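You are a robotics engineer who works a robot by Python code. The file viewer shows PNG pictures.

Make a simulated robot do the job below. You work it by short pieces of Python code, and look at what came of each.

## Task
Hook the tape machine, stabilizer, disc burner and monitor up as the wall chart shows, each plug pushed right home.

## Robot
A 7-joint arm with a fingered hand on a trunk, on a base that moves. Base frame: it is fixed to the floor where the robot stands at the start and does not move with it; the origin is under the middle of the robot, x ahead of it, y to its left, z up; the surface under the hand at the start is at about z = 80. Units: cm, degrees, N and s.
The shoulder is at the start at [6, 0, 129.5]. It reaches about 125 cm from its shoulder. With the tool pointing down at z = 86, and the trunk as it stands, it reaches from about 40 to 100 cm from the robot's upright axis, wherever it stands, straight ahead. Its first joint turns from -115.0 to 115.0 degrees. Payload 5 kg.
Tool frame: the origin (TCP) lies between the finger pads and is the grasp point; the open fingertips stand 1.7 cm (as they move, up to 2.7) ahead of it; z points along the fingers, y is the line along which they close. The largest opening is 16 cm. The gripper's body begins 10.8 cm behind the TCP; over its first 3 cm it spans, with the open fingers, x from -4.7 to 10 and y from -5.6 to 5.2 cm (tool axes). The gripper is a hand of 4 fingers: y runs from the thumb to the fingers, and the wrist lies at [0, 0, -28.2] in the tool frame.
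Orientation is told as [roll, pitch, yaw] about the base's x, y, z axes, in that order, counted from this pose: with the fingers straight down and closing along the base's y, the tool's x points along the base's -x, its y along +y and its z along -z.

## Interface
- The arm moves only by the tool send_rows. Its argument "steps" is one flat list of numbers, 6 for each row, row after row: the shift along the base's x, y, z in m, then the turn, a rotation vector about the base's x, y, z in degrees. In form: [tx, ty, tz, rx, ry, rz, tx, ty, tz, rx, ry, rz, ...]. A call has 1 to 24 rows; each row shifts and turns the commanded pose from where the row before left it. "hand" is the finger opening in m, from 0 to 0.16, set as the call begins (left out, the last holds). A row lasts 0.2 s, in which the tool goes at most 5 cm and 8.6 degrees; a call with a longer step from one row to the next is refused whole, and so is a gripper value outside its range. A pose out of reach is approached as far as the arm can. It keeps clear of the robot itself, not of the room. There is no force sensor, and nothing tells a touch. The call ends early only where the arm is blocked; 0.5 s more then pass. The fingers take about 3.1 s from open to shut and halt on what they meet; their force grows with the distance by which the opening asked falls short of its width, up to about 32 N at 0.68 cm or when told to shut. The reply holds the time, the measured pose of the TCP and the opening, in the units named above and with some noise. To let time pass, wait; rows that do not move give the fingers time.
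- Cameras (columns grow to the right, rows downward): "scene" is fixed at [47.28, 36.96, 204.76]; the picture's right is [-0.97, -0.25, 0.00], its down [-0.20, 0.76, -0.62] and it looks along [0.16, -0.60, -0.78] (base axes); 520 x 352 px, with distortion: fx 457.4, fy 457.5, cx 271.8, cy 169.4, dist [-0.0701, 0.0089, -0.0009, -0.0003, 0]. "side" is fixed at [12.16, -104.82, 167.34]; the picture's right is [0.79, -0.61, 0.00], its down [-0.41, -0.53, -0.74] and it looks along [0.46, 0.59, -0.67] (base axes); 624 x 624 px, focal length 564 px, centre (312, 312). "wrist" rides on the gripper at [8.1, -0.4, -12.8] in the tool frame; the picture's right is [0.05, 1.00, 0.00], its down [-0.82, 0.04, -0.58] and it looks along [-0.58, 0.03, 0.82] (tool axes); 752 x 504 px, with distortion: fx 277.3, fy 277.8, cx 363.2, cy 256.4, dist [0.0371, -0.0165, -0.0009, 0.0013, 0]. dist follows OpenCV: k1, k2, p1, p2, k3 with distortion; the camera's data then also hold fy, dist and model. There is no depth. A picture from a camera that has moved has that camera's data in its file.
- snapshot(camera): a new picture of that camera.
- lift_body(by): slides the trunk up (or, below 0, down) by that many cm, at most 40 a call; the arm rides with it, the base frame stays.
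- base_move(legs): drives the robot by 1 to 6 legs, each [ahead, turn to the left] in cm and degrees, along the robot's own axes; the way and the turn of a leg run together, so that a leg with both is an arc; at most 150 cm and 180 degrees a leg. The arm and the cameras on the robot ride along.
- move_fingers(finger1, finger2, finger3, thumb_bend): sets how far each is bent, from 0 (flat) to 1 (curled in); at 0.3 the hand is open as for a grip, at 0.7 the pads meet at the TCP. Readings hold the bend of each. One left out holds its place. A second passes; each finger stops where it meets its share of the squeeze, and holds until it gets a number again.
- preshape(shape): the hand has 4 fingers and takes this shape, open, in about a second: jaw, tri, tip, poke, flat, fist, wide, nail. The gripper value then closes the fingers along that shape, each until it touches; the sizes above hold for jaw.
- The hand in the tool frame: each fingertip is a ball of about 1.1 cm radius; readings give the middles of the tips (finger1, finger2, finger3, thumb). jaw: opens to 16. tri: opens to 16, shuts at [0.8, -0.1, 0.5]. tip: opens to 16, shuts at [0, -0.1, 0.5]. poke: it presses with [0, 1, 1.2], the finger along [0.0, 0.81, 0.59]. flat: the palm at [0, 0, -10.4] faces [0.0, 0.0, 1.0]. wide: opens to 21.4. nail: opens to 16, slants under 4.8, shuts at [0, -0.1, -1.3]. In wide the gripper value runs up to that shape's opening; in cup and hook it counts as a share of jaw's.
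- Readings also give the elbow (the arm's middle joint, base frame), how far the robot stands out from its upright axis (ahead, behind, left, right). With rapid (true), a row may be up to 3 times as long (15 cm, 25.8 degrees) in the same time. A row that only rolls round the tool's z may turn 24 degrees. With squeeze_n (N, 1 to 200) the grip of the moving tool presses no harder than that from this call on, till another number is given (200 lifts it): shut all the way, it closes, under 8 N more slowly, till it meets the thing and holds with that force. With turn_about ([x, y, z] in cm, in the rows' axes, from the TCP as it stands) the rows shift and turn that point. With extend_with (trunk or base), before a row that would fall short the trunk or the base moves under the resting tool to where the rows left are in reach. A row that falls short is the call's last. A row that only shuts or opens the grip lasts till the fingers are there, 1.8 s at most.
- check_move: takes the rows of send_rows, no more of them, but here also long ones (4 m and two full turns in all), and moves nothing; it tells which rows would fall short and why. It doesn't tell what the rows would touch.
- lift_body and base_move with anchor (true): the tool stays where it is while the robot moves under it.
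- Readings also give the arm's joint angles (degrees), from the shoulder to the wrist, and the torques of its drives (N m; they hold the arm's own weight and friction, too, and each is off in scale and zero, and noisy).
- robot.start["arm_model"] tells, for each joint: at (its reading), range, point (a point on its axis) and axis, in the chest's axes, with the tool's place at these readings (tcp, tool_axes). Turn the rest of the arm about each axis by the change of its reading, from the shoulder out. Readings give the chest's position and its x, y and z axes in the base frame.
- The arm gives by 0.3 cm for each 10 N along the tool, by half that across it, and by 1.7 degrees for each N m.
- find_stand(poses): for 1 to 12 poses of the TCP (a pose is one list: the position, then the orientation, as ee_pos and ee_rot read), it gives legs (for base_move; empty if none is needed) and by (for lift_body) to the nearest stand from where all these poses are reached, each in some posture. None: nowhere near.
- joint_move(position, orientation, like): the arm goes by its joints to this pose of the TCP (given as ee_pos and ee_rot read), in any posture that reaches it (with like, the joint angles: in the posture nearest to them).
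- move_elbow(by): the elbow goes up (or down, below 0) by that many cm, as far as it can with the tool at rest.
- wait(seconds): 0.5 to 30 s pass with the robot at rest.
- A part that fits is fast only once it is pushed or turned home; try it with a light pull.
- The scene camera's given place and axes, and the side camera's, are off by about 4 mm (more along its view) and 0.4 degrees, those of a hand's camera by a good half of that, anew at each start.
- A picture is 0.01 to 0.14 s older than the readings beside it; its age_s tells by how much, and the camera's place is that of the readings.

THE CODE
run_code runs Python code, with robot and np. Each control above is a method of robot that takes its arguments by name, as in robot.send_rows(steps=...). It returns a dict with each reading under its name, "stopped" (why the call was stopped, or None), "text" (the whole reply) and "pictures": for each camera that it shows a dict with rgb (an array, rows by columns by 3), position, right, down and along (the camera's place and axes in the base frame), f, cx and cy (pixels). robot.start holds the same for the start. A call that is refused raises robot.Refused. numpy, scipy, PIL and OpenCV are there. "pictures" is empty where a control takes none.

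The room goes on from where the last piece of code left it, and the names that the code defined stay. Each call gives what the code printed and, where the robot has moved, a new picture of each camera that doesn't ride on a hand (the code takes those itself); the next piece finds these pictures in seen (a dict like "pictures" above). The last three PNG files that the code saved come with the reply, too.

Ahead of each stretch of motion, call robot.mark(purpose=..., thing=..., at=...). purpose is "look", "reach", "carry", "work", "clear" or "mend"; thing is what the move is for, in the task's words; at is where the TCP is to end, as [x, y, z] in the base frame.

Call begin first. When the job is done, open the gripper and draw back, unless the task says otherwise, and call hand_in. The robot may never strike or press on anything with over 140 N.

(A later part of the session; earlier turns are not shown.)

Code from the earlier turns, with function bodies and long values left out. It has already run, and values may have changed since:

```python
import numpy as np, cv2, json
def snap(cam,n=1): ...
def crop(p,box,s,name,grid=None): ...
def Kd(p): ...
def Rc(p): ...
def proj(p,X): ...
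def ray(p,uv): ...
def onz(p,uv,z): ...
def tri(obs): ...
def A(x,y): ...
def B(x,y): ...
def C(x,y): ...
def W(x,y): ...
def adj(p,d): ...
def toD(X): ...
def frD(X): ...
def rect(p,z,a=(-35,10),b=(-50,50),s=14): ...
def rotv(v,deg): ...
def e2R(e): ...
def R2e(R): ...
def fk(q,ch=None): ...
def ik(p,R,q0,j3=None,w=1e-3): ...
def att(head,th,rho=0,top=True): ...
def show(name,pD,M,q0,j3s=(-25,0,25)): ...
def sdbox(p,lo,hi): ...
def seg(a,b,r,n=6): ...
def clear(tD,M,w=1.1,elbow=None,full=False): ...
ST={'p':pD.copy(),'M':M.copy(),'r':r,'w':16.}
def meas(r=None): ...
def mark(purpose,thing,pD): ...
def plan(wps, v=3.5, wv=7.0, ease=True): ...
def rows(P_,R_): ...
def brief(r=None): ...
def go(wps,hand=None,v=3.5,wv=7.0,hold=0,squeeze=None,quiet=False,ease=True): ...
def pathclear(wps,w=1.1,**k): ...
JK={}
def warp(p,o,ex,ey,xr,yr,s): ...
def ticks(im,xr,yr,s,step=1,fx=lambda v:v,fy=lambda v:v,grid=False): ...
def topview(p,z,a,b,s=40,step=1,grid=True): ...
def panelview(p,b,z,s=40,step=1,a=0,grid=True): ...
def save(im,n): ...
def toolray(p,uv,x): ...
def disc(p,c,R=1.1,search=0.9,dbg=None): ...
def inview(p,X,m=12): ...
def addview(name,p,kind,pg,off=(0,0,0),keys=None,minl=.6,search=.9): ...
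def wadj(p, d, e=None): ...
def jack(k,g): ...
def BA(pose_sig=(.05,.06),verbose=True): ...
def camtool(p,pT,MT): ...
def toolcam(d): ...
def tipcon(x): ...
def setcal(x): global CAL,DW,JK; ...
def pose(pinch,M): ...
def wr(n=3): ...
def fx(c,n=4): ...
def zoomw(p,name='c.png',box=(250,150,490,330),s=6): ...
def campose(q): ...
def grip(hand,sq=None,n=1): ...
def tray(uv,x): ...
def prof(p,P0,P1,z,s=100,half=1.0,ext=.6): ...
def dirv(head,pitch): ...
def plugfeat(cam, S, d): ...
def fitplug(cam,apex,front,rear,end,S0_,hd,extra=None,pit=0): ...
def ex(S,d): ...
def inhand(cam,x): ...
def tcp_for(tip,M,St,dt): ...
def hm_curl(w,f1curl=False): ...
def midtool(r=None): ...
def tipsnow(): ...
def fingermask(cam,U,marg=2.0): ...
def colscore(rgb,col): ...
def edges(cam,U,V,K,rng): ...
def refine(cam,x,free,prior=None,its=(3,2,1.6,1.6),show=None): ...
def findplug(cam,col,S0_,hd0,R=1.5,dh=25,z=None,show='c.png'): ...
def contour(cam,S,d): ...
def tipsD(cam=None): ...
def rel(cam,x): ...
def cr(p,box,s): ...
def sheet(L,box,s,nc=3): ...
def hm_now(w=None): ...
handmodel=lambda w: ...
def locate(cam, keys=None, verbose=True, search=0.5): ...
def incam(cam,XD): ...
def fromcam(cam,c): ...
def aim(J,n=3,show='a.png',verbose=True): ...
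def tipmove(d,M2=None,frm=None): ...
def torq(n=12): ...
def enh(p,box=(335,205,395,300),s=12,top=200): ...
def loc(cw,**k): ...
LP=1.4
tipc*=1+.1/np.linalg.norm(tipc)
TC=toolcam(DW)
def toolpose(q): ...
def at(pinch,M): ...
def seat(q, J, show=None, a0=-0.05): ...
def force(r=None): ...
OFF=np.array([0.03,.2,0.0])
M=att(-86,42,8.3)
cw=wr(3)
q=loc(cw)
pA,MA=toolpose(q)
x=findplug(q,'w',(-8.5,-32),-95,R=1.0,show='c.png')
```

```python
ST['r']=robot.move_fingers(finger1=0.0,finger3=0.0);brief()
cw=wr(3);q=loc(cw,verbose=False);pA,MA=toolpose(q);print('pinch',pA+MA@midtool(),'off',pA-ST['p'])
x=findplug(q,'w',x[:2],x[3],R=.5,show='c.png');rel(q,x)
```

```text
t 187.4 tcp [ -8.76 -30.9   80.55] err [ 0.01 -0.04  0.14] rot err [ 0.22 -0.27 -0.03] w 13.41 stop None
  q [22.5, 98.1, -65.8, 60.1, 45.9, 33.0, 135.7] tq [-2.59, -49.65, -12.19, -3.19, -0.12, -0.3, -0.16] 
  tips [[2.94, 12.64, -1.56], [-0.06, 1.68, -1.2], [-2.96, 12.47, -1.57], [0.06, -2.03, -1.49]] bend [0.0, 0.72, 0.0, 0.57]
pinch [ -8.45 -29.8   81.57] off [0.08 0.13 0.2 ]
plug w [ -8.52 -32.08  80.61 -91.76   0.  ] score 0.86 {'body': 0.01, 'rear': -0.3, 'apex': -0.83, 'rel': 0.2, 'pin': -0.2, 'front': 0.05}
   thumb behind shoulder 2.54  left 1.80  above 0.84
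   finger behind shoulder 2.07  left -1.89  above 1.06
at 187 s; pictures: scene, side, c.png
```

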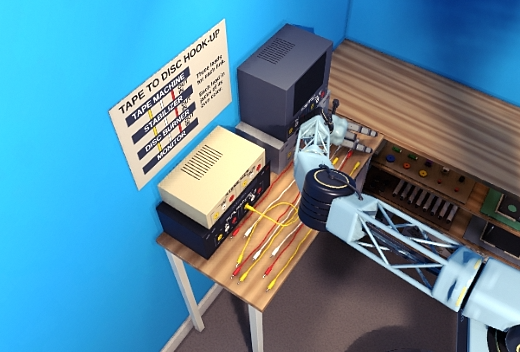

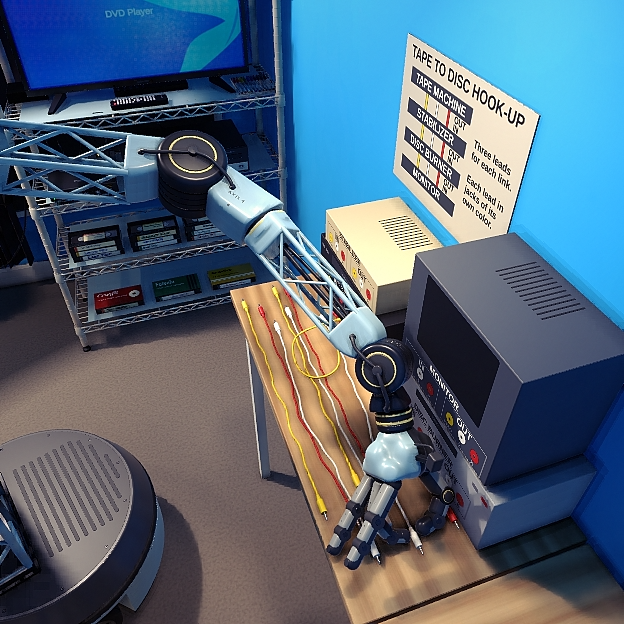

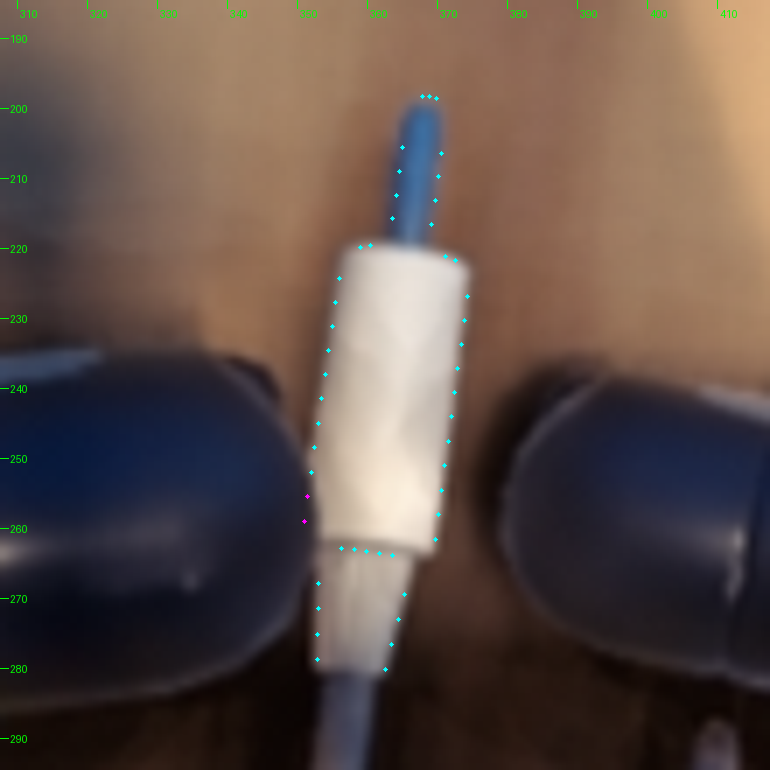

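```python
grip(0,10)
mark('carry','white lead to tape machine OUT',[-3.5,13.6,84.6])
go([(ST['p']+[-.1,0,1.1],ST['M']),(ST['p']+[-1.0,.8,3.0],ST['M'])],v=0.9,squeeze=18)
cw1=wr(3)
ST['r']=robot.move_fingers(finger1=0.0,finger3=0.0);brief()
cw2=wr(4)
save(sheet([('lift',cw1),('flat',cw2)],(315,185,415,295),5,2),'a.png')
def fitheld(cw,St0=(1.15,-.15,1.0),dt0=(.755,0,.655),show='c.png'):
    pT,MT=toolpose(cw);S=pT+MT@np.array(St0);d=MT@np.array(dt0)
    x,sd,info=refine(cw,[*S,np.degrees(np.arctan2(d[1],d[0])),np.degrees(np.arcsin(d[2]/np.linalg.norm(d)))],[0,1,2,3,4],its=(5,3,2,1.6,1.6),show=show)
    St,dt=(x[:3]-pT)@MT,dirv(x[3],x[4])@MT
    print('held',x,'sd',sd,info,'\n  St',St,'dt',dt,'beta %.1f yaw %.1f'%(np.degrees(np.arctan2(dt[0],dt[2])),np.degrees(np.arcsin(dt[1]))));return x,St,dt
x,St,dt=fitheld(cw2);rel(cw2,x)
cd=fx('side',6);u=proj(cd,frD(x[:3]))[0].astype(int);im=np.array(crop(cd,(u[0]-20,u[1]-20,u[0]+20,u[1]+20),18,'b.png',5))
for s in (0,LP):
    v=proj(cd,frD(x[:3]+dirv(x[3],x[4])*s))[0];cv2.circle(im,tuple(np.round((v-(u-20)+.5)*18).astype(int)),4,(0,255,0),-1)
save(im,'b.png')
```

```text
t 188.9 tcp [ -8.6  -30.58  80.51] err [0.17 0.28 0.1 ] rot err [ 0.21  0.27 -0.19] w 0.31 stop None
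  q [22.5, 98.2, -66.0, 59.7, 45.6, 33.7, 135.9] tq [0.47, -50.49, -13.07, -1.82, -0.11, -0.7, 0.15] 
  tips [[3.02, 11.22, -0.53], [0.06, 1.1, -1.13], [-2.97, 11.66, -0.82], [0.03, -1.64, -1.42]] bend [0.12, 0.74, 0.08, 0.87]
t 190.4 tcp [ -9.74 -29.8   83.15] err [ 0.03  0.25 -0.26] rot err [ 0.3  -0.17  0.11] w 0.17 stop None
  q [20.5, 94.7, -64.4, 65.7, 46.0, 31.5, 132.5] tq [-0.63, -51.74, -16.12, -1.84, -0.65, -0.72, -0.12] 
  tips [[3.07, 9.49, 0.53], [0.06, 1.1, -1.13], [-3.0, 10.74, -0.15], [0.03, -1.64, -1.42]] bend [0.27, 0.74, 0.16, 0.86]
t 191.4 tcp [ -9.72 -29.81  83.12] err [ 0.06  0.25 -0.29] rot err [ 0.29 -0.1   0.04] w 12.22 stop None
  q [20.5, 94.8, -64.5, 65.6, 45.9, 31.6, 132.6] tq [-0.8, -52.4, -16.36, -2.36, -0.56, -0.73, -0.08] 
  tips [[2.99, 11.8, -0.92], [0.06, 1.1, -1.13], [-2.97, 11.74, -0.94], [0.03, -1.64, -1.42]] bend [0.07, 0.74, 0.06, 0.86]
held [ -9.54 -31.37  83.25 -88.89  -4.32] sd [0.02 0.04 0.13 0.33 1.23] {'body': 0.04, 'rear': 0.04, 'apex': 0.02, 'rel': 0.1, 'pin': -0.05, 'front': 0.02} 
  St [ 1.2  -0.1   0.86] dt [0.69 0.04 0.72] beta 43.5 yaw 2.2
   thumb behind shoulder 2.47  left 1.53  above 0.68
   finger behind shoulder 2.12  left -1.19  above 0.88
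at 191 s; pictures: scene, side, a.png, c.png, b.png
```

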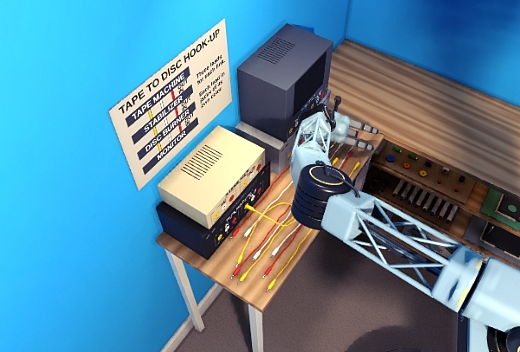

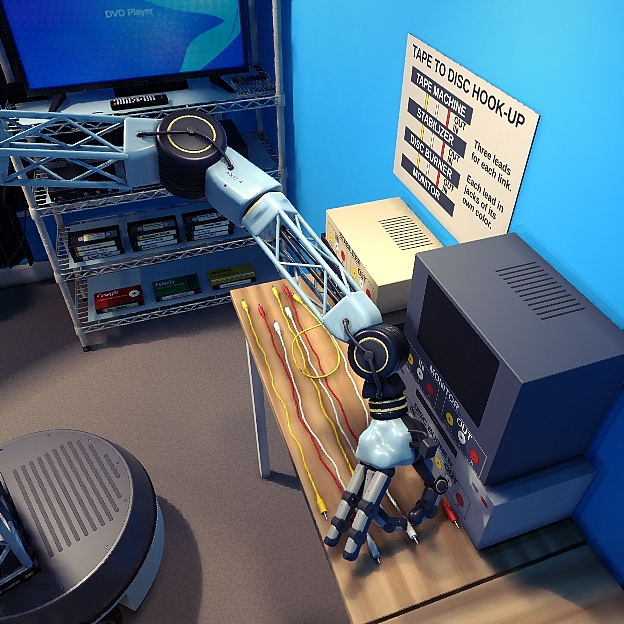

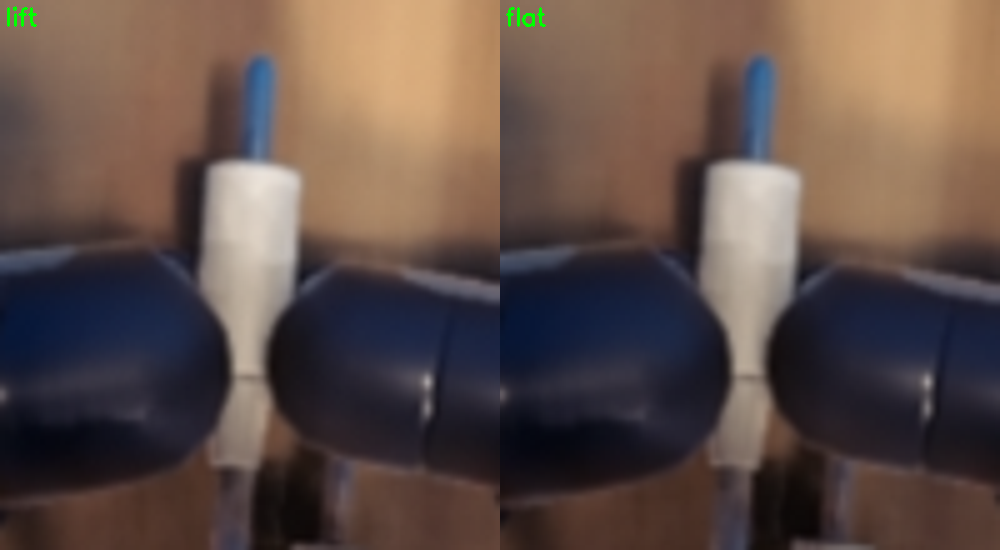

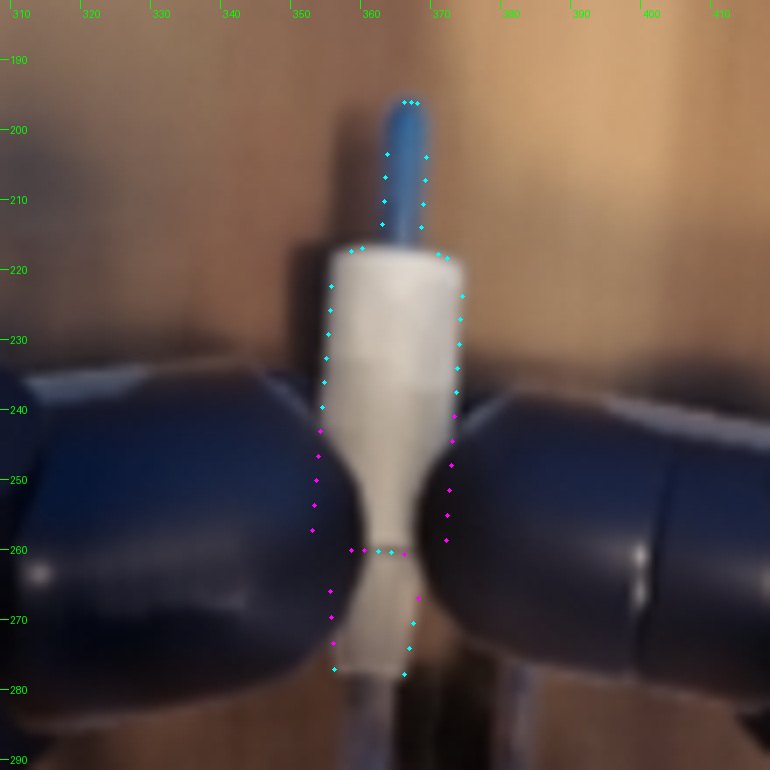

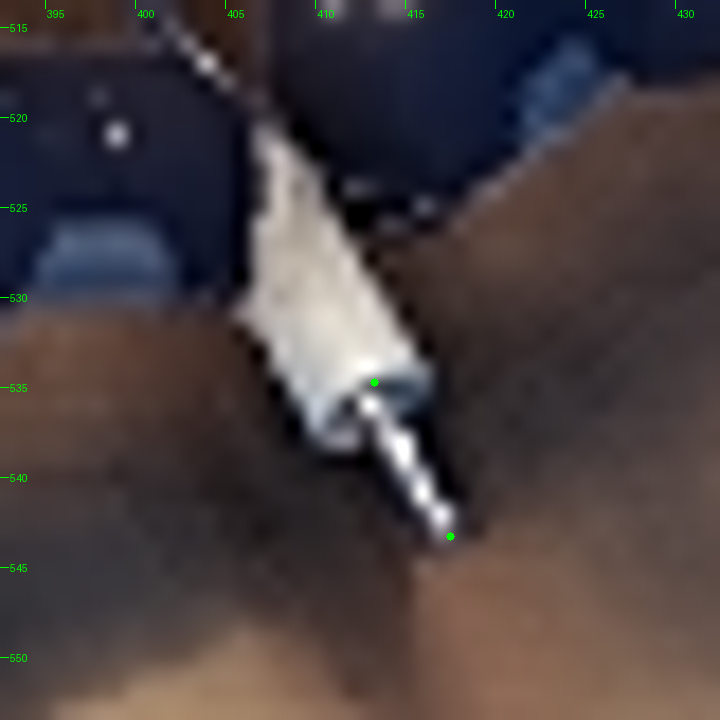

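```python
J=JK['TO_w']
tipT=St+dt*LP;cdir=tipT-TC['position'];tipT=tipT+.05*cdir/np.linalg.norm(cdir)
def tipat(X,M): return (np.array(X,float)-M@tipT-OFF,M)
OFF=np.array([0.02,.15,-0.08])
M=att(1.5,43,-4)
wp=[at([-10,-23,87.5],att(-55,42,9)),at([-9.5,-16,89],att(-22,43,9)),at([-8.5,-2,88.5],att(-6,43,6)),tipat(J+[-3.2,-1.5,1.2],att(0,43,-1)),tipat(J+[-1.2,0,0],M)]
print(pathclear(wp,.3,v=3,wv=6))
go(wp[:3],v=3,wv=6)
cw=wr(2);save(sheet([('mid',cw)],(215,120,515,380),3,1),'a.png')
```

```text
(24, [('f3/table', 1.4), ('thumb/burn', 1.9), ('f1/tape', 2.0), ('f1/burn', 2.5), ('wrist/mon', 2.8), ('palm/mon', 3.1)])
t 195.4 tcp [-7.77 -2.38 87.47] err [-0.07  0.12 -0.22] rot err [ 0.28 -0.1  -0.3 ] w 12.56 stop None
  q [54.5, 58.5, 7.0, 109.0, -18.1, -29.5, 79.0] tq [-1.11, -46.62, 4.96, -6.76, 0.1, -1.33, -0.05] 
  tips [[3.02, 12.25, -1.21], [0.06, 1.1, -1.13], [-3.02, 11.91, -0.89], [0.03, -1.64, -1.42]] bend [0.04, 0.74, 0.06, 0.86]
at 196 s; pictures: scene, side, a.png
```

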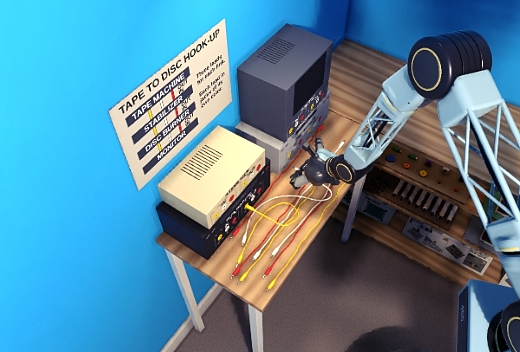

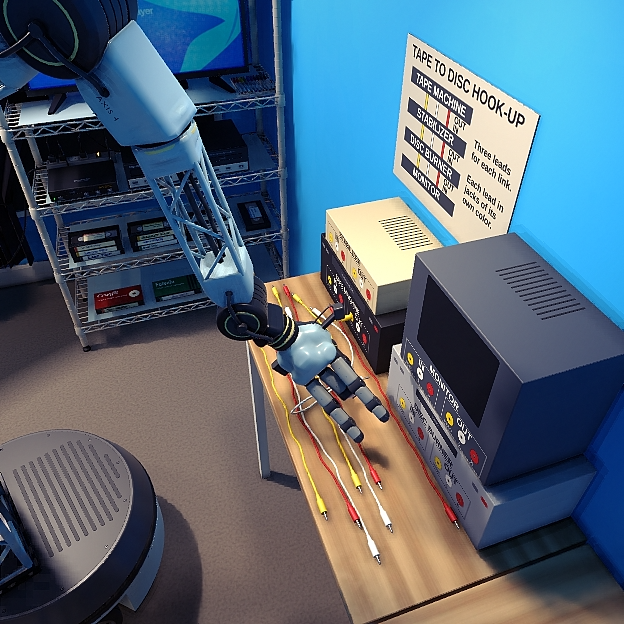

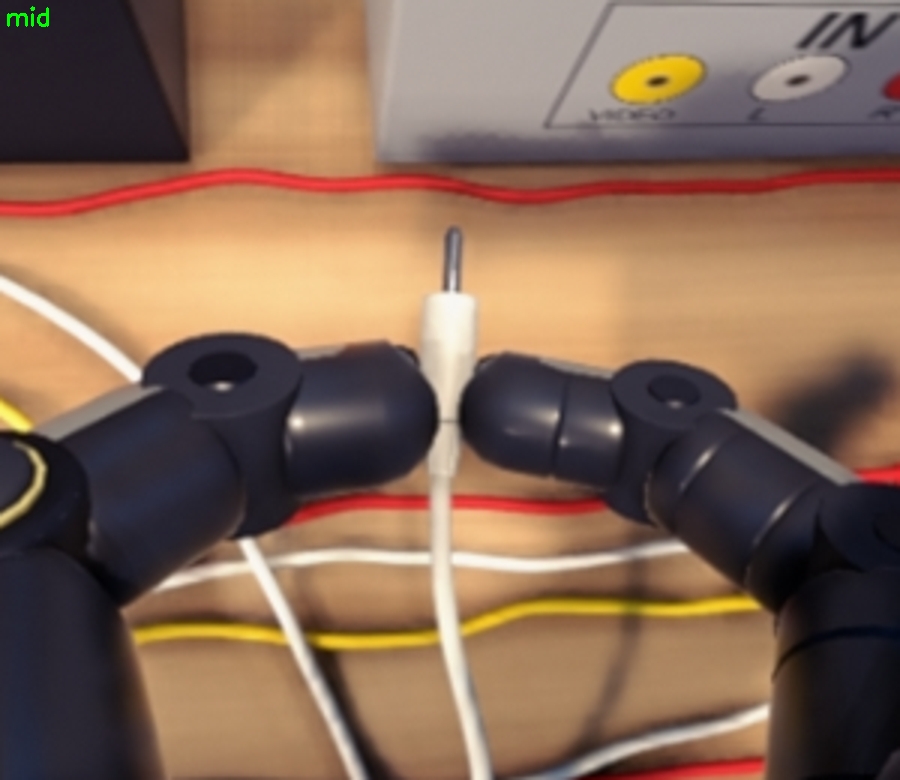

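```python
cw=wr(4);q=loc(cw)
x,St,dt=fitheld(q,St,dt,show=None)
def sidepin(x,name='b.png',n=6):
    cd=fx('side',n);u=proj(cd,frD(x[:3]))[0].astype(int);im=np.array(crop(cd,(u[0]-15,u[1]-15,u[0]+15,u[1]+15),16,name,5))
    for s in (0,LP):
        v=proj(cd,frD(x[:3]+dirv(x[3],x[4])*s))[0];cv2.circle(im,tuple(np.round((v-(u-15)+.5)*16).astype(int)),3,(0,255,0),-1)
    save(im,name)
sidepin(x)
def settip(St,dt,extra=.05):
    global tipT,tipc
    t=St+dt*LP;c=t-TC['position'];tipT=t+extra*c/np.linalg.norm(c);tipc=Rc(TC)@(tipT-TC['position']);print('tip range %.2f'%np.linalg.norm(tipc),proj(TC,tipT))
settip(St,dt)
go([tipat(J+[-3.2,-1.5,1.3],att(0,43,-1)),tipat(J+[-1.4,0,.15],M),tipat(J+[-.6,0,0],M)],v=2,wv=5)
q,tip=aim(J,4)
```

```text
locate ['TO_w', 'TO_r', 'BI_y', 'BI_w', 'BI_r'] shift [-0.03  0.07 -0.  ] rot [0.07 0.02 0.13] rms px 0.06
held [-6.04 -2.39 86.92 -5.92  8.07] sd [0.05 0.03 0.17 0.44 2.29] {'body': -0.48, 'rear': 0.3, 'apex': -0.03, 'rel': 0.27, 'pin': 0.18, 'front': 0.14} 
  St [ 0.86 -0.12  1.64] dt [0.82 0.01 0.57] beta 55.0 yaw 0.5
tip range 16.91 [[365.84 195.01]]
t 198.2 tcp [-3.91 13.34 85.01] err [ 0.13  0.14 -0.2 ] rot err [-0.05 -0.03 -0.31] w 12.56 stop None
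  q [51.7, 62.3, 15.3, 108.9, -21.2, -28.6, 82.4] tq [0.17, -46.74, 6.81, -5.4, -0.05, -1.55, -0.07] 
  tips [[3.02, 12.25, -1.21], [0.06, 1.1, -1.13], [-3.02, 11.91, -0.89], [0.03, -1.64, -1.42]] bend [0.04, 0.74, 0.06, 0.86]
locate ['TI_y', 'TI_w', 'TI_r', 'TO_y', 'TO_w', 'TO_r'] shift [-0.06 -0.02 -0.04] rot [-0.02  0.03  0.07] rms px 0.04
tip [-0.97 13.44 84.64] to hole [0.7  0.13 0.03]
at 199 s; pictures: scene, side, b.png, a.png
```

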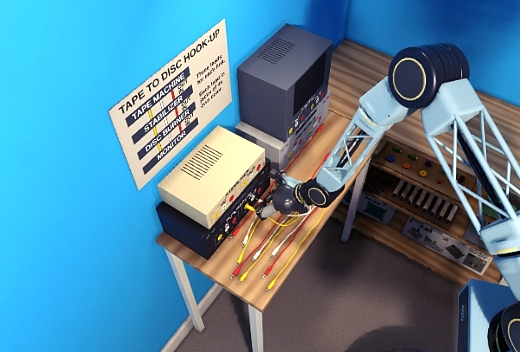

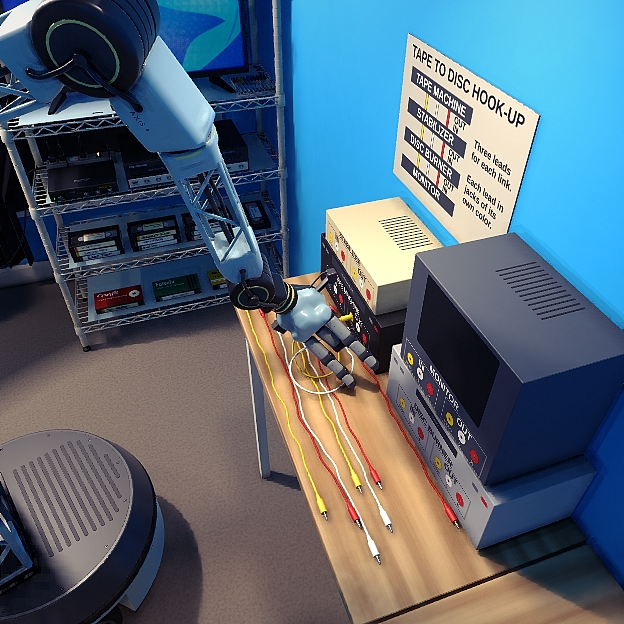

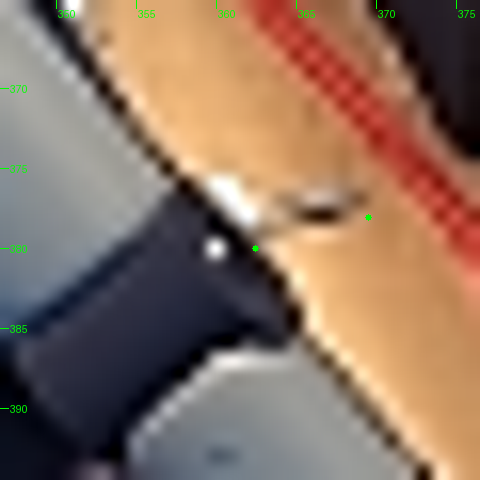

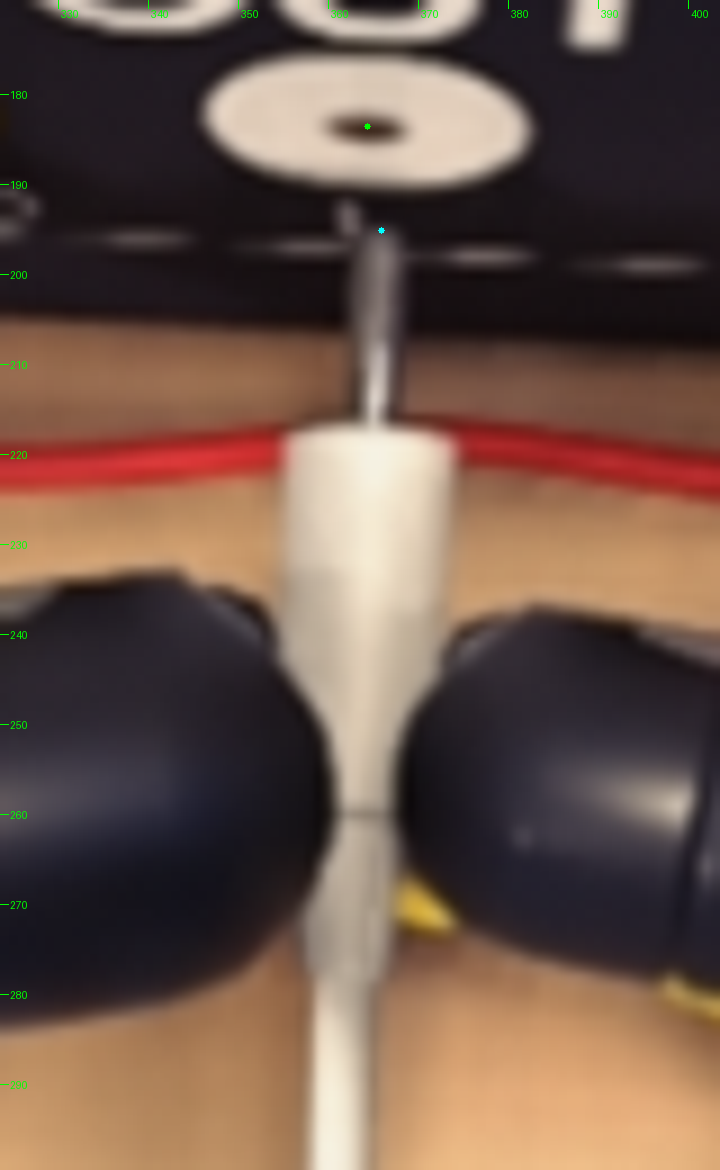

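```python
qm=loc(cw,verbose=False)   # wrist picture from the stop on the way
cd=fx('side',1)
for rg in (16.2,16.4,16.6,16.9):
    t=fromcam(qm,tipc/np.linalg.norm(tipc)*rg);print(rg,proj(cd,frD(np.array([t-dirv(-6,0)*.62,t]))).ravel())
q,tip=aim(J,4,show=None,verbose=False)
x,St,dt=fitheld(q,(1.15,-.12,1.0),(.75,.02,.66),show='c.png');print(np.linalg.norm(St+dt*LP-TC['position']))
```

```text
16.2 [365.29 376.34 368.44 375.77]
16.4 [365.62 377.03 368.77 376.47]
16.6 [365.95 377.72 369.1  377.16]
16.9 [366.44 378.75 369.59 378.19]
tip [-0.98 13.42 84.65] to hole [0.71 0.15 0.02]
held [-2.41 13.41 84.94  0.34 16.05] sd [0.02 0.01 0.   0.43 5.5 ] {'body': -0.1, 'rear': 0.09, 'apex': 1.38, 'rel': 0.24, 'pin': -0.47, 'front': -0.08} 
  St [ 1.13 -0.14  1.3 ] dt [ 0.89 -0.    0.45] beta 63.0 yaw -0.3
16.237415879777934
at 199 s; pictures: c.png
```

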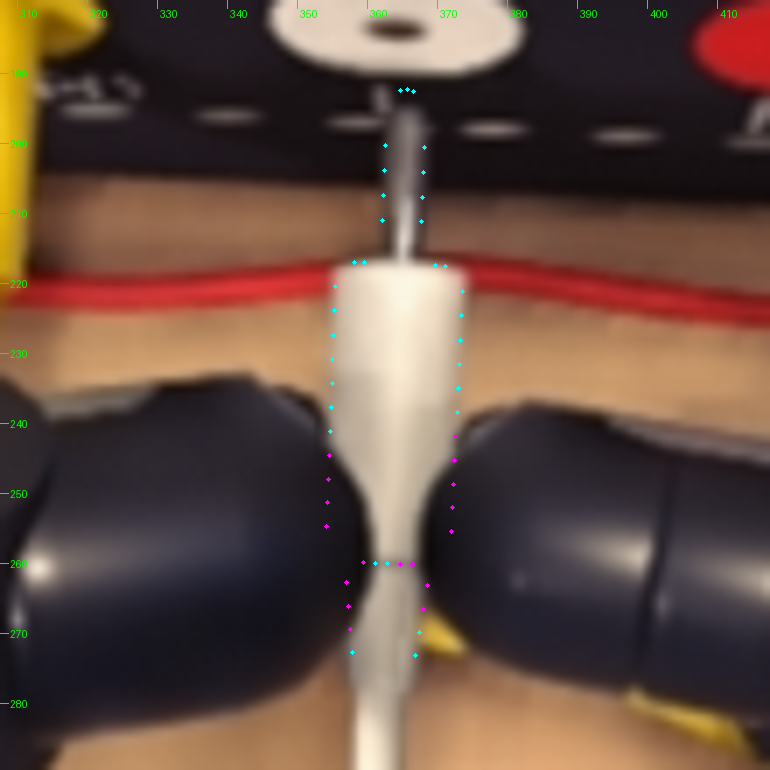

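```python
def setrange(rg,uv=None):
    global tipT,tipc
    if uv is not None: tipc=Rc(TC)@ray(TC,uv)
    tipc=tipc/np.linalg.norm(tipc)*rg;tipT=TC['position']+tipc@Rc(TC)
setrange(16.47,(365.8,195.0))
tip=fromcam(q,tipc);print(tip,J-tip,ST['r']['clock'])
go([(ST['p']+(J-tip)+[-.33,0,0],ST['M'])],v=.35)
q,tip=aim(J,4)
```

```text
[-1.13 13.41 85.06] [ 0.86  0.16 -0.39] 198.2
t 199.3 tcp [-3.63 13.47 84.66] err [-0.12  0.11 -0.17] rot err [-0.04  0.07 -0.31] w 12.56 stop None
  q [51.3, 62.9, 15.3, 108.2, -20.9, -28.5, 82.3] tq [-0.51, -47.52, 6.7, -5.48, -0.1, -1.56, -0.15] 
  tips [[3.02, 12.25, -1.21], [0.06, 1.1, -1.13], [-3.02, 11.91, -0.89], [0.03, -1.64, -1.42]] bend [0.04, 0.74, 0.06, 0.86]
locate ['TI_y', 'TI_w', 'TI_r', 'TO_y', 'TO_w', 'TO_r'] shift [ 0.04 -0.08  0.03] rot [-0.02 -0.02  0.07] rms px 0.06
tip [-0.69 13.64 84.64] to hole [ 0.42 -0.08  0.03]
at 200 s; pictures: scene, side, a.png
```

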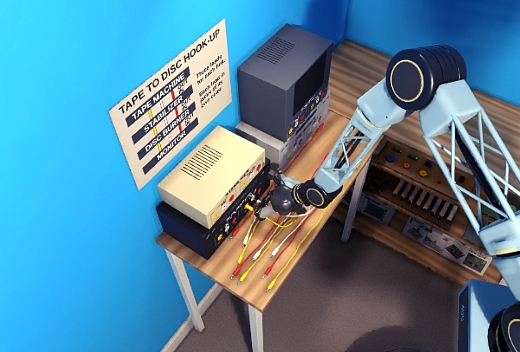

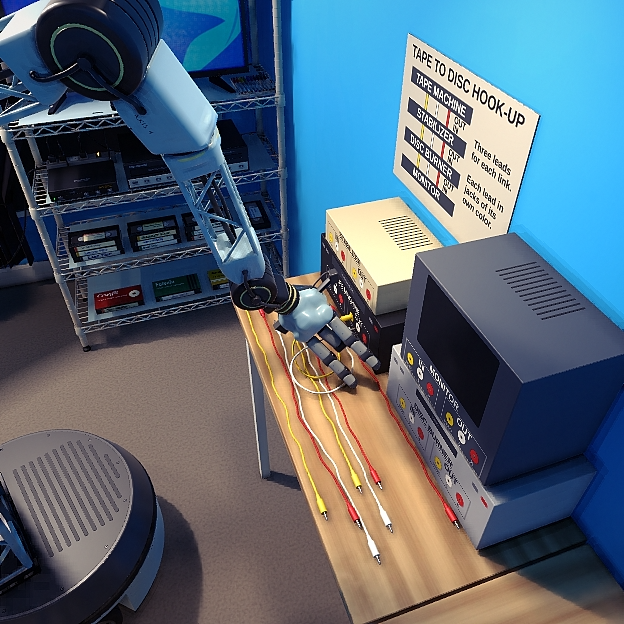

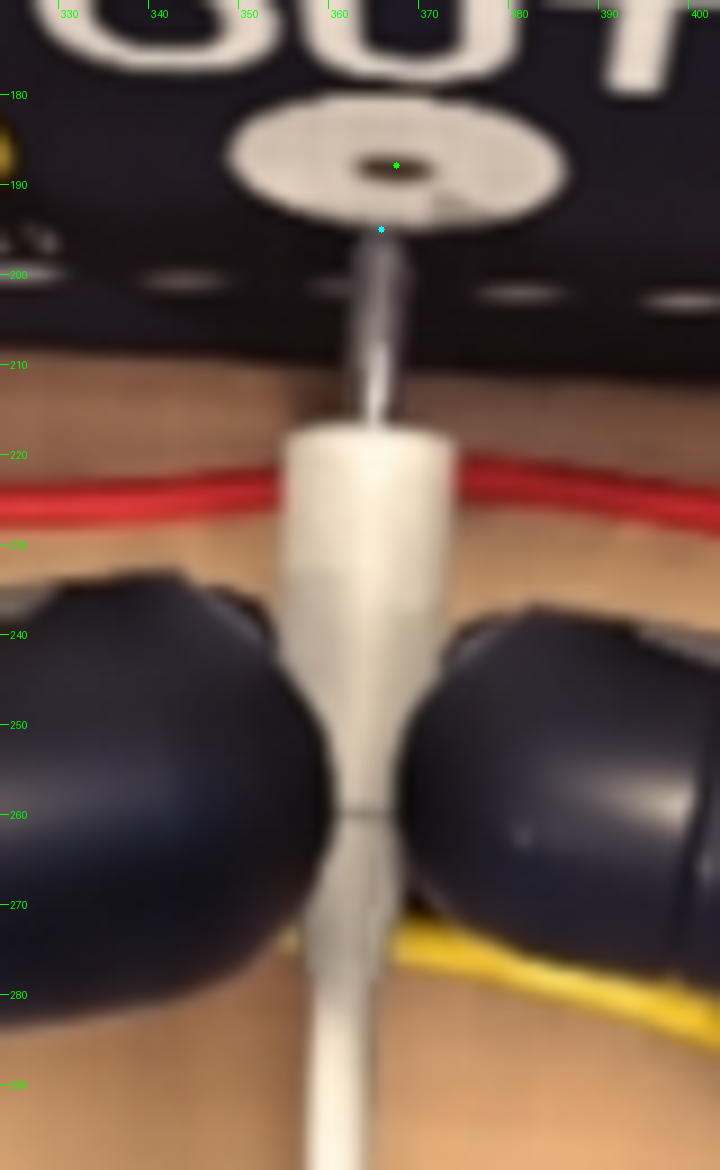

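```python
mark('work','push the white plug into tape machine OUT',ST['p']+[1.9,0,0])
p0=ST['p'].copy()
go([(p0+[.25,-.06,.02],M),(p0+[1.15,-.06,.02],M)],v=.22,ease=False);print(force())
q,tip=aim(J,4)
```

```text
t 201.2 tcp [-2.33 13.44 84.74] err [ 0.03  0.14 -0.11] rot err [-0.04  0.07 -0.31] w 12.6 stop None
  q [51.2, 63.2, 15.7, 106.6, -21.0, -27.2, 82.5] tq [-1.75, -47.16, 8.18, -7.92, 0.07, -1.7, -0.14] 
  tips [[3.02, 12.25, -1.21], [0.06, 1.1, -1.13], [-3.02, 11.91, -0.89], [0.03, -1.64, -1.42]] bend [0.04, 0.74, 0.06, 0.86]
[0.8 4.5 1.1]
locate ['TI_y', 'TI_w', 'TI_r', 'TO_y', 'TO_w', 'TO_r'] shift [-0.13 -0.05  0.02] rot [-0.03  0.05  0.17] rms px 0.06
tip [ 0.49 13.54 84.75] to hole [-0.76  0.03 -0.07]
at 202 s; pictures: scene, side, a.png
```

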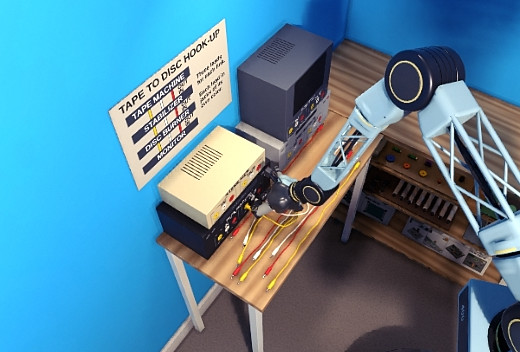

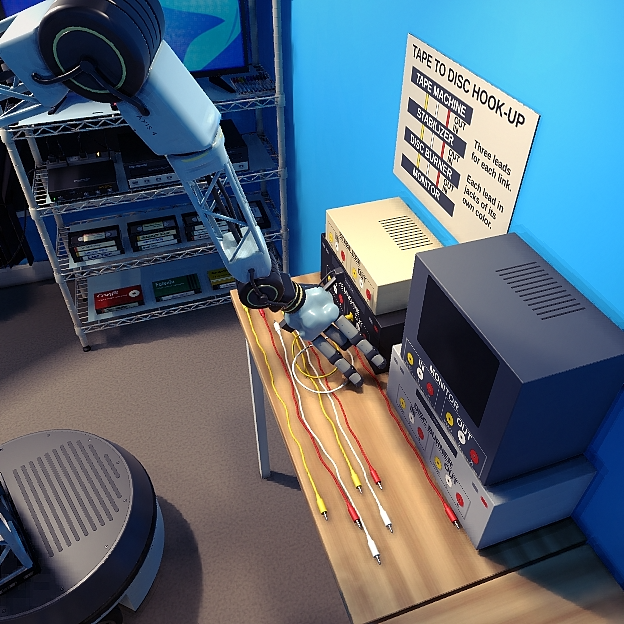

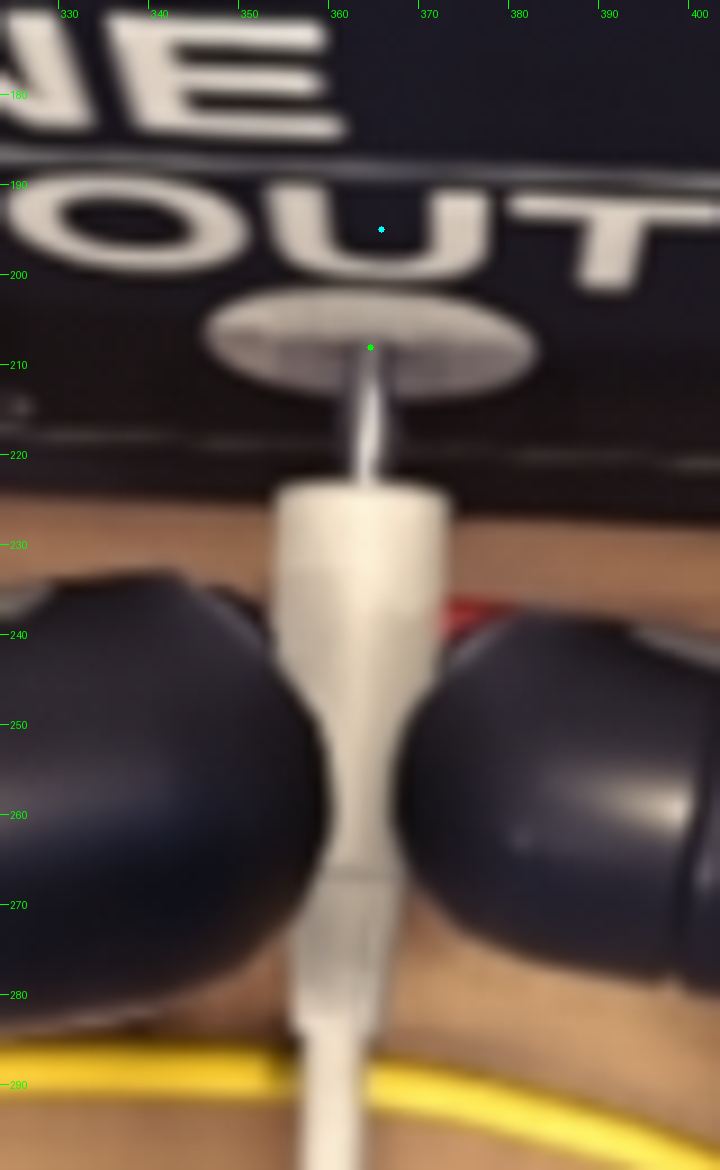

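```python
cwa=wr(4)
p0=ST['p'].copy()
go([(p0+[.05,.2,0],M),(p0+[.12,-.22,0],M),(p0+[.2,.2,0],M),(p0+[.27,0,0],M)],v=.25,ease=False);print(force())
cwb=wr(4);qb=loc(cwb);seat(loc(cwa,verbose=False),J,a0=-1.0);seat(qb,J,a0=-.95)
save(sheet([('before',cwa),('after',cwb)],(335,190,395,300),8,2),'a.png')
```

```text
t 203.1 tcp [-2.18 13.53 84.74] err [-0.09  0.23 -0.11] rot err [ 0.1   0.07 -0.17] w 12.56 stop None
  q [51.1, 63.3, 15.8, 106.2, -20.8, -26.8, 82.5] tq [-0.54, -47.38, 8.03, -8.7, -0.02, -1.81, -0.25] 
  tips [[3.02, 12.25, -1.21], [0.06, 0.92, -1.26], [-3.02, 11.91, -0.89], [0.03, -1.64, -1.42]] bend [0.04, 0.75, 0.06, 0.86]
[1.3 5.9 1.6]
locate ['TI_y', 'TI_w', 'TI_r', 'TO_w', 'TO_r'] shift [-0.07  0.02 -0.02] rot [-0.03  0.03  0.08] rms px 0.09
seat gap 1.02  side -0.00  head 0.4 {'front': 0.13, 'rear': 0.04}
seat gap 1.04  side 0.06  head 0.8 {'front': 0.45, 'rear': 0.15}
at 203 s; pictures: scene, side, a.png
```

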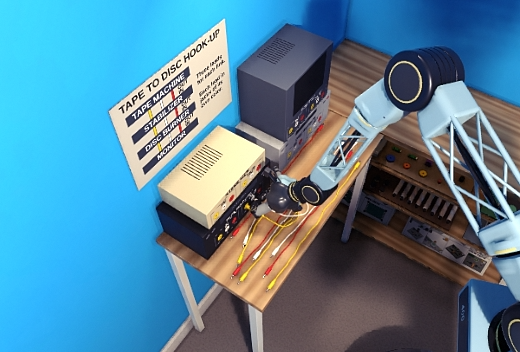

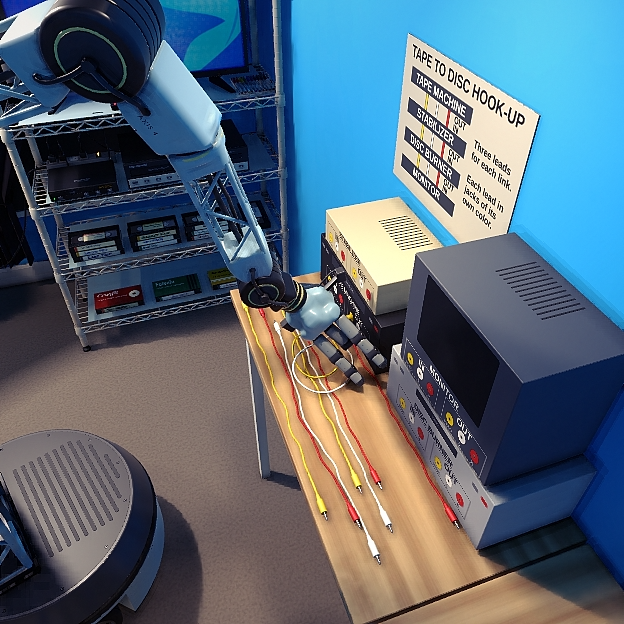

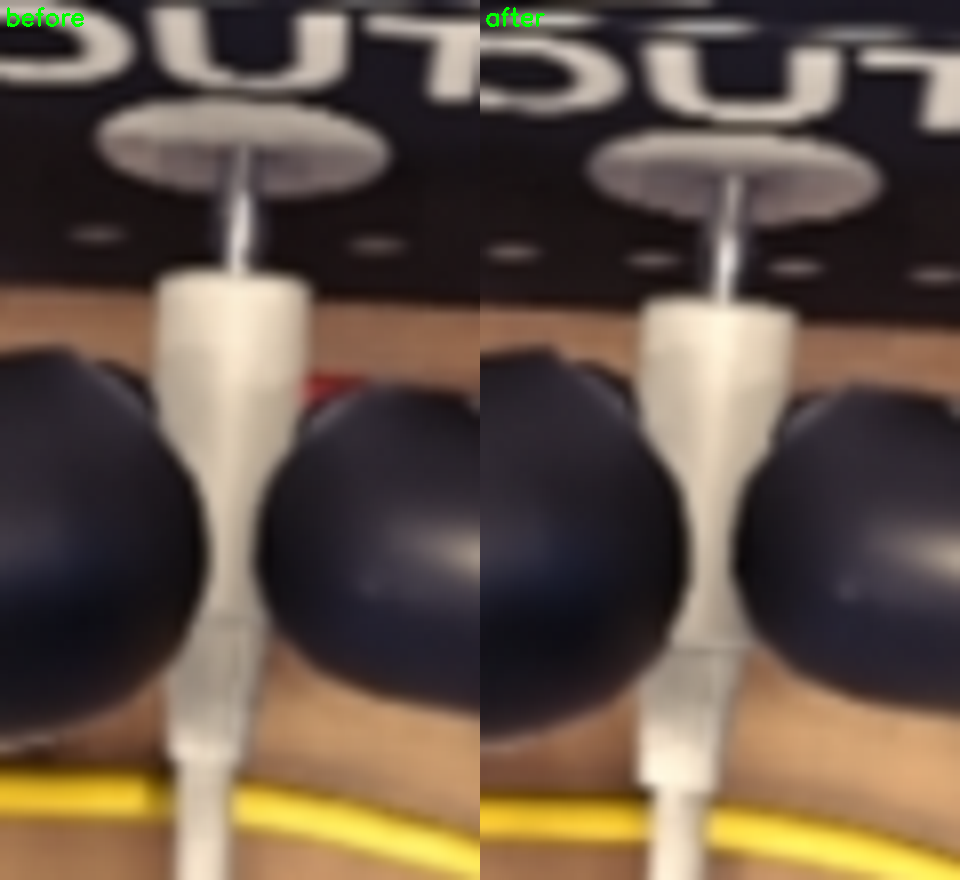

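```python
pA,MA=toolpose(qb);OFF=pA-ST['p']+[.08,0,0];print(OFF)
mark('mend','white lead, deeper grip on its plug',[-9.2,-11.8,81])
M=att(-40,42,9.5)
wp=[(ST['p']+[-1.2,0,0],ST['M']),at([-6.5,11.5,87],att(-2,43,2)),at([-8.5,0,87.5],att(-15,42,8)),at([-10.0,-10.5,85],att(-38,42,9.5)),at([-10.05,-11,83.2],M)]
print(pathclear(wp,.3,v=3,wv=6))
go(wp[:1],v=.6,quiet=True);go(wp[1:],v=3,wv=6)
cw=wr(3);q=loc(cw);pA,MA=toolpose(q);print('pinch',pA+MA@midtool(),'off',pA-ST['p'])
save(topview(q,80.3,(-20,0),(-22,2),42,1),'a.png')
```

```text
[-0.1   0.16 -0.09]
(13, [('f3/table', 1.5), ('f1/burn', 1.7), ('f1/tape', 1.8), ('thumb/table', 1.8), ('f2/table', 2.1), ('f2/tape', 2.6)])
t 206.6 tcp [ -9.53 -11.9   82.26] err [-0.02  0.04 -0.14] rot err [-0.14  0.08  0.12] w 12.55 stop None
  q [36.9, 66.2, -10.9, 100.0, 25.5, -25.9, 80.1] tq [-0.4, -49.54, -3.33, -6.88, 0.11, -1.47, -0.18] 
  tips [[3.02, 12.25, -1.21], [0.06, 0.92, -1.26], [-3.02, 11.91, -0.89], [-0.01, -1.43, -1.39]] bend [0.04, 0.75, 0.06, 0.86]
locate ['BI_y', 'BI_w', 'BI_r'] shift [ 0.    0.05 -0.17] rot [0.02 0.03 0.04] rms px 0.04
pinch [ -9.85 -10.9   83.16] off [ 0.06  0.16 -0.18]
at 207 s; pictures: scene, side, a.png
```

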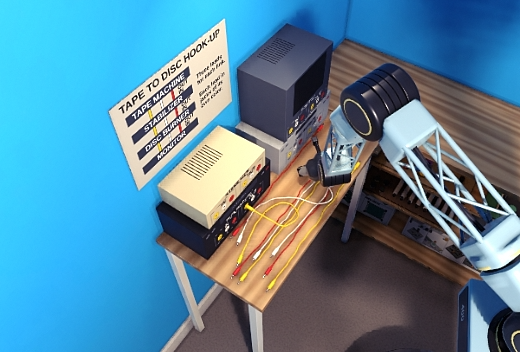

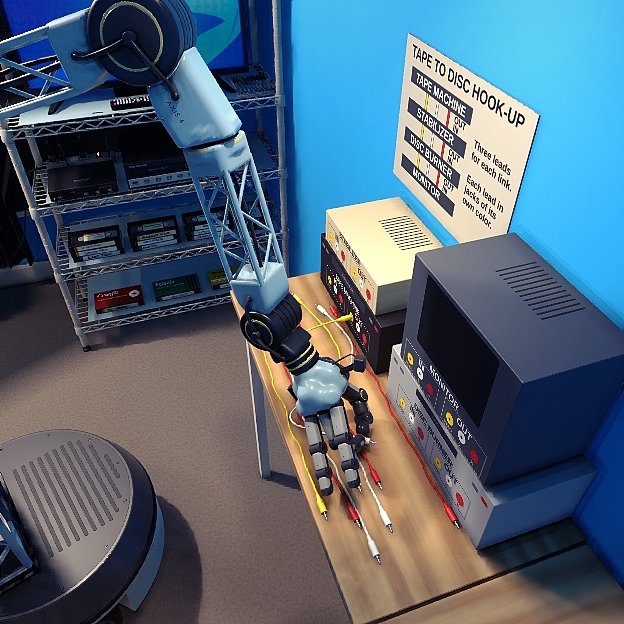

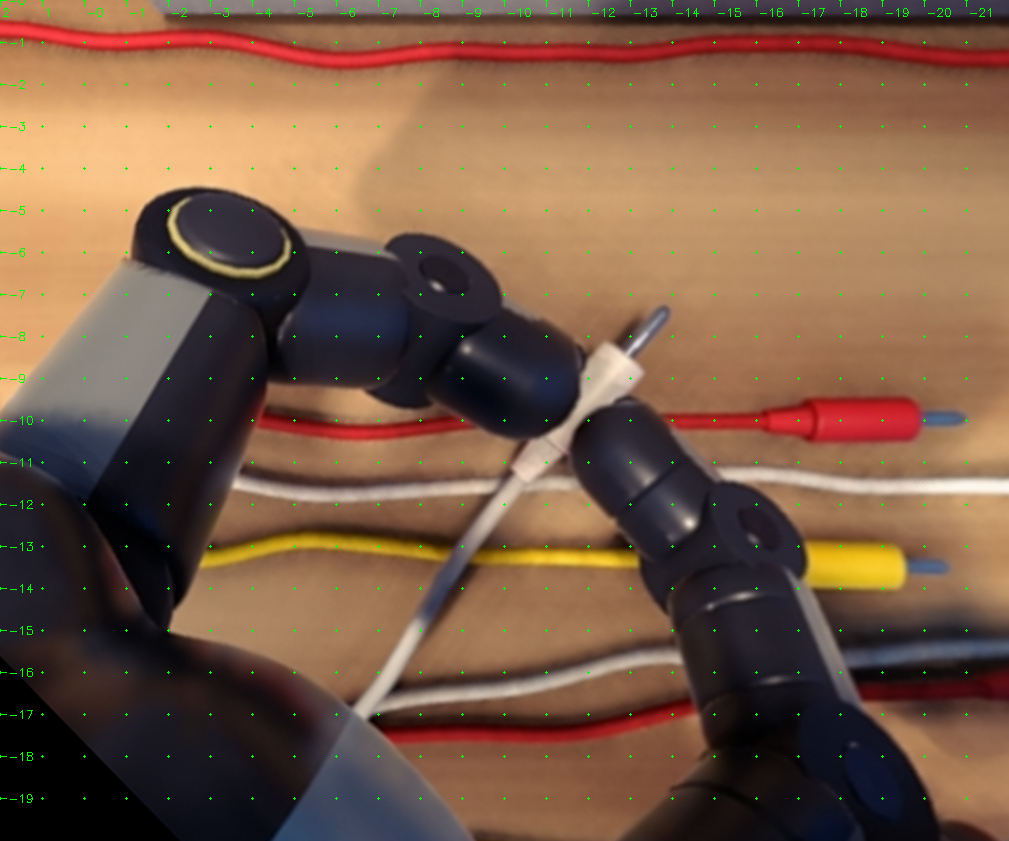

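```python
OFF=np.array([.05,.15,-.1])
M=att(-47,42,9)
go([at([-9.88,-11,82.02],M)],v=.7,wv=4,quiet=True)
grip(1.35,200)
d=dirv(-47,0);g=np.array([-9.88,-11,81.3])-d*.5
go([at(g+[0,0,.35],M),at(g,M)],v=.5)
cw=wr(3);q=loc(cw);pA,MA=toolpose(q);print('pinch',pA+MA@midtool(),'off',pA-ST['p'])
zoomw(cw,'a.png',(290,180,450,320),6)
x,sd,info=refine(q,[*(g+d*2.2)[:2],80.7,-47,-8],[0,1,3],its=(6,4,2,1.6),show='c.png');print(x,info);rel(q,x)
```

```text
t 208.4 tcp [ -9.31 -11.72  81.11] err [ 0.28  0.26 -0.12] rot err [-0.12 -0.07 -0.05] w 1.54 stop None
  q [32.2, 68.4, -14.6, 97.8, 36.6, -23.3, 80.3] tq [-0.14, -49.53, -4.1, -7.12, 0.09, -1.51, -0.16] 
  tips [[2.98, 12.48, -1.44], [-0.01, 1.79, -1.17], [-2.95, 12.37, -1.5], [-0.04, -1.94, -1.29]] bend [0.02, 0.71, 0.02, 0.57]
t 209.3 tcp [ -9.98 -11.33  80.49] err [-0.05  0.28 -0.02] rot err [-0.13 -0.19 -0.09] w 1.54 stop None
  q [32.4, 68.7, -14.0, 98.2, 36.3, -24.2, 80.7] tq [0.19, -46.24, -3.17, -4.36, 0.17, -0.61, -0.18] 
  tips [[2.98, 12.48, -1.44], [-0.01, 1.79, -1.17], [-3.09, 12.43, -1.49], [0.01, -1.91, -1.45]] bend [0.02, 0.72, 0.02, 0.57]
locate ['BI_y', 'BI_w'] shift [ 0.04  0.08 -0.03] rot [ 0.02 -0.    0.03] rms px 0.01
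pinch [-10.28 -10.49  81.52] off [0.1  0.34 0.06]
[ -8.52 -11.91  80.7  -24.71  -8.  ] {'body': 0.04, 'rear': 0.72, 'apex': 0.18, 'rel': -0.46, 'pin': -0.73, 'front': 0.17}
   thumb behind shoulder 1.58  left 2.20  above 0.68
   finger behind shoulder 2.83  left -1.28  above 1.03
at 210 s; pictures: scene, side, a.png, c.png
```

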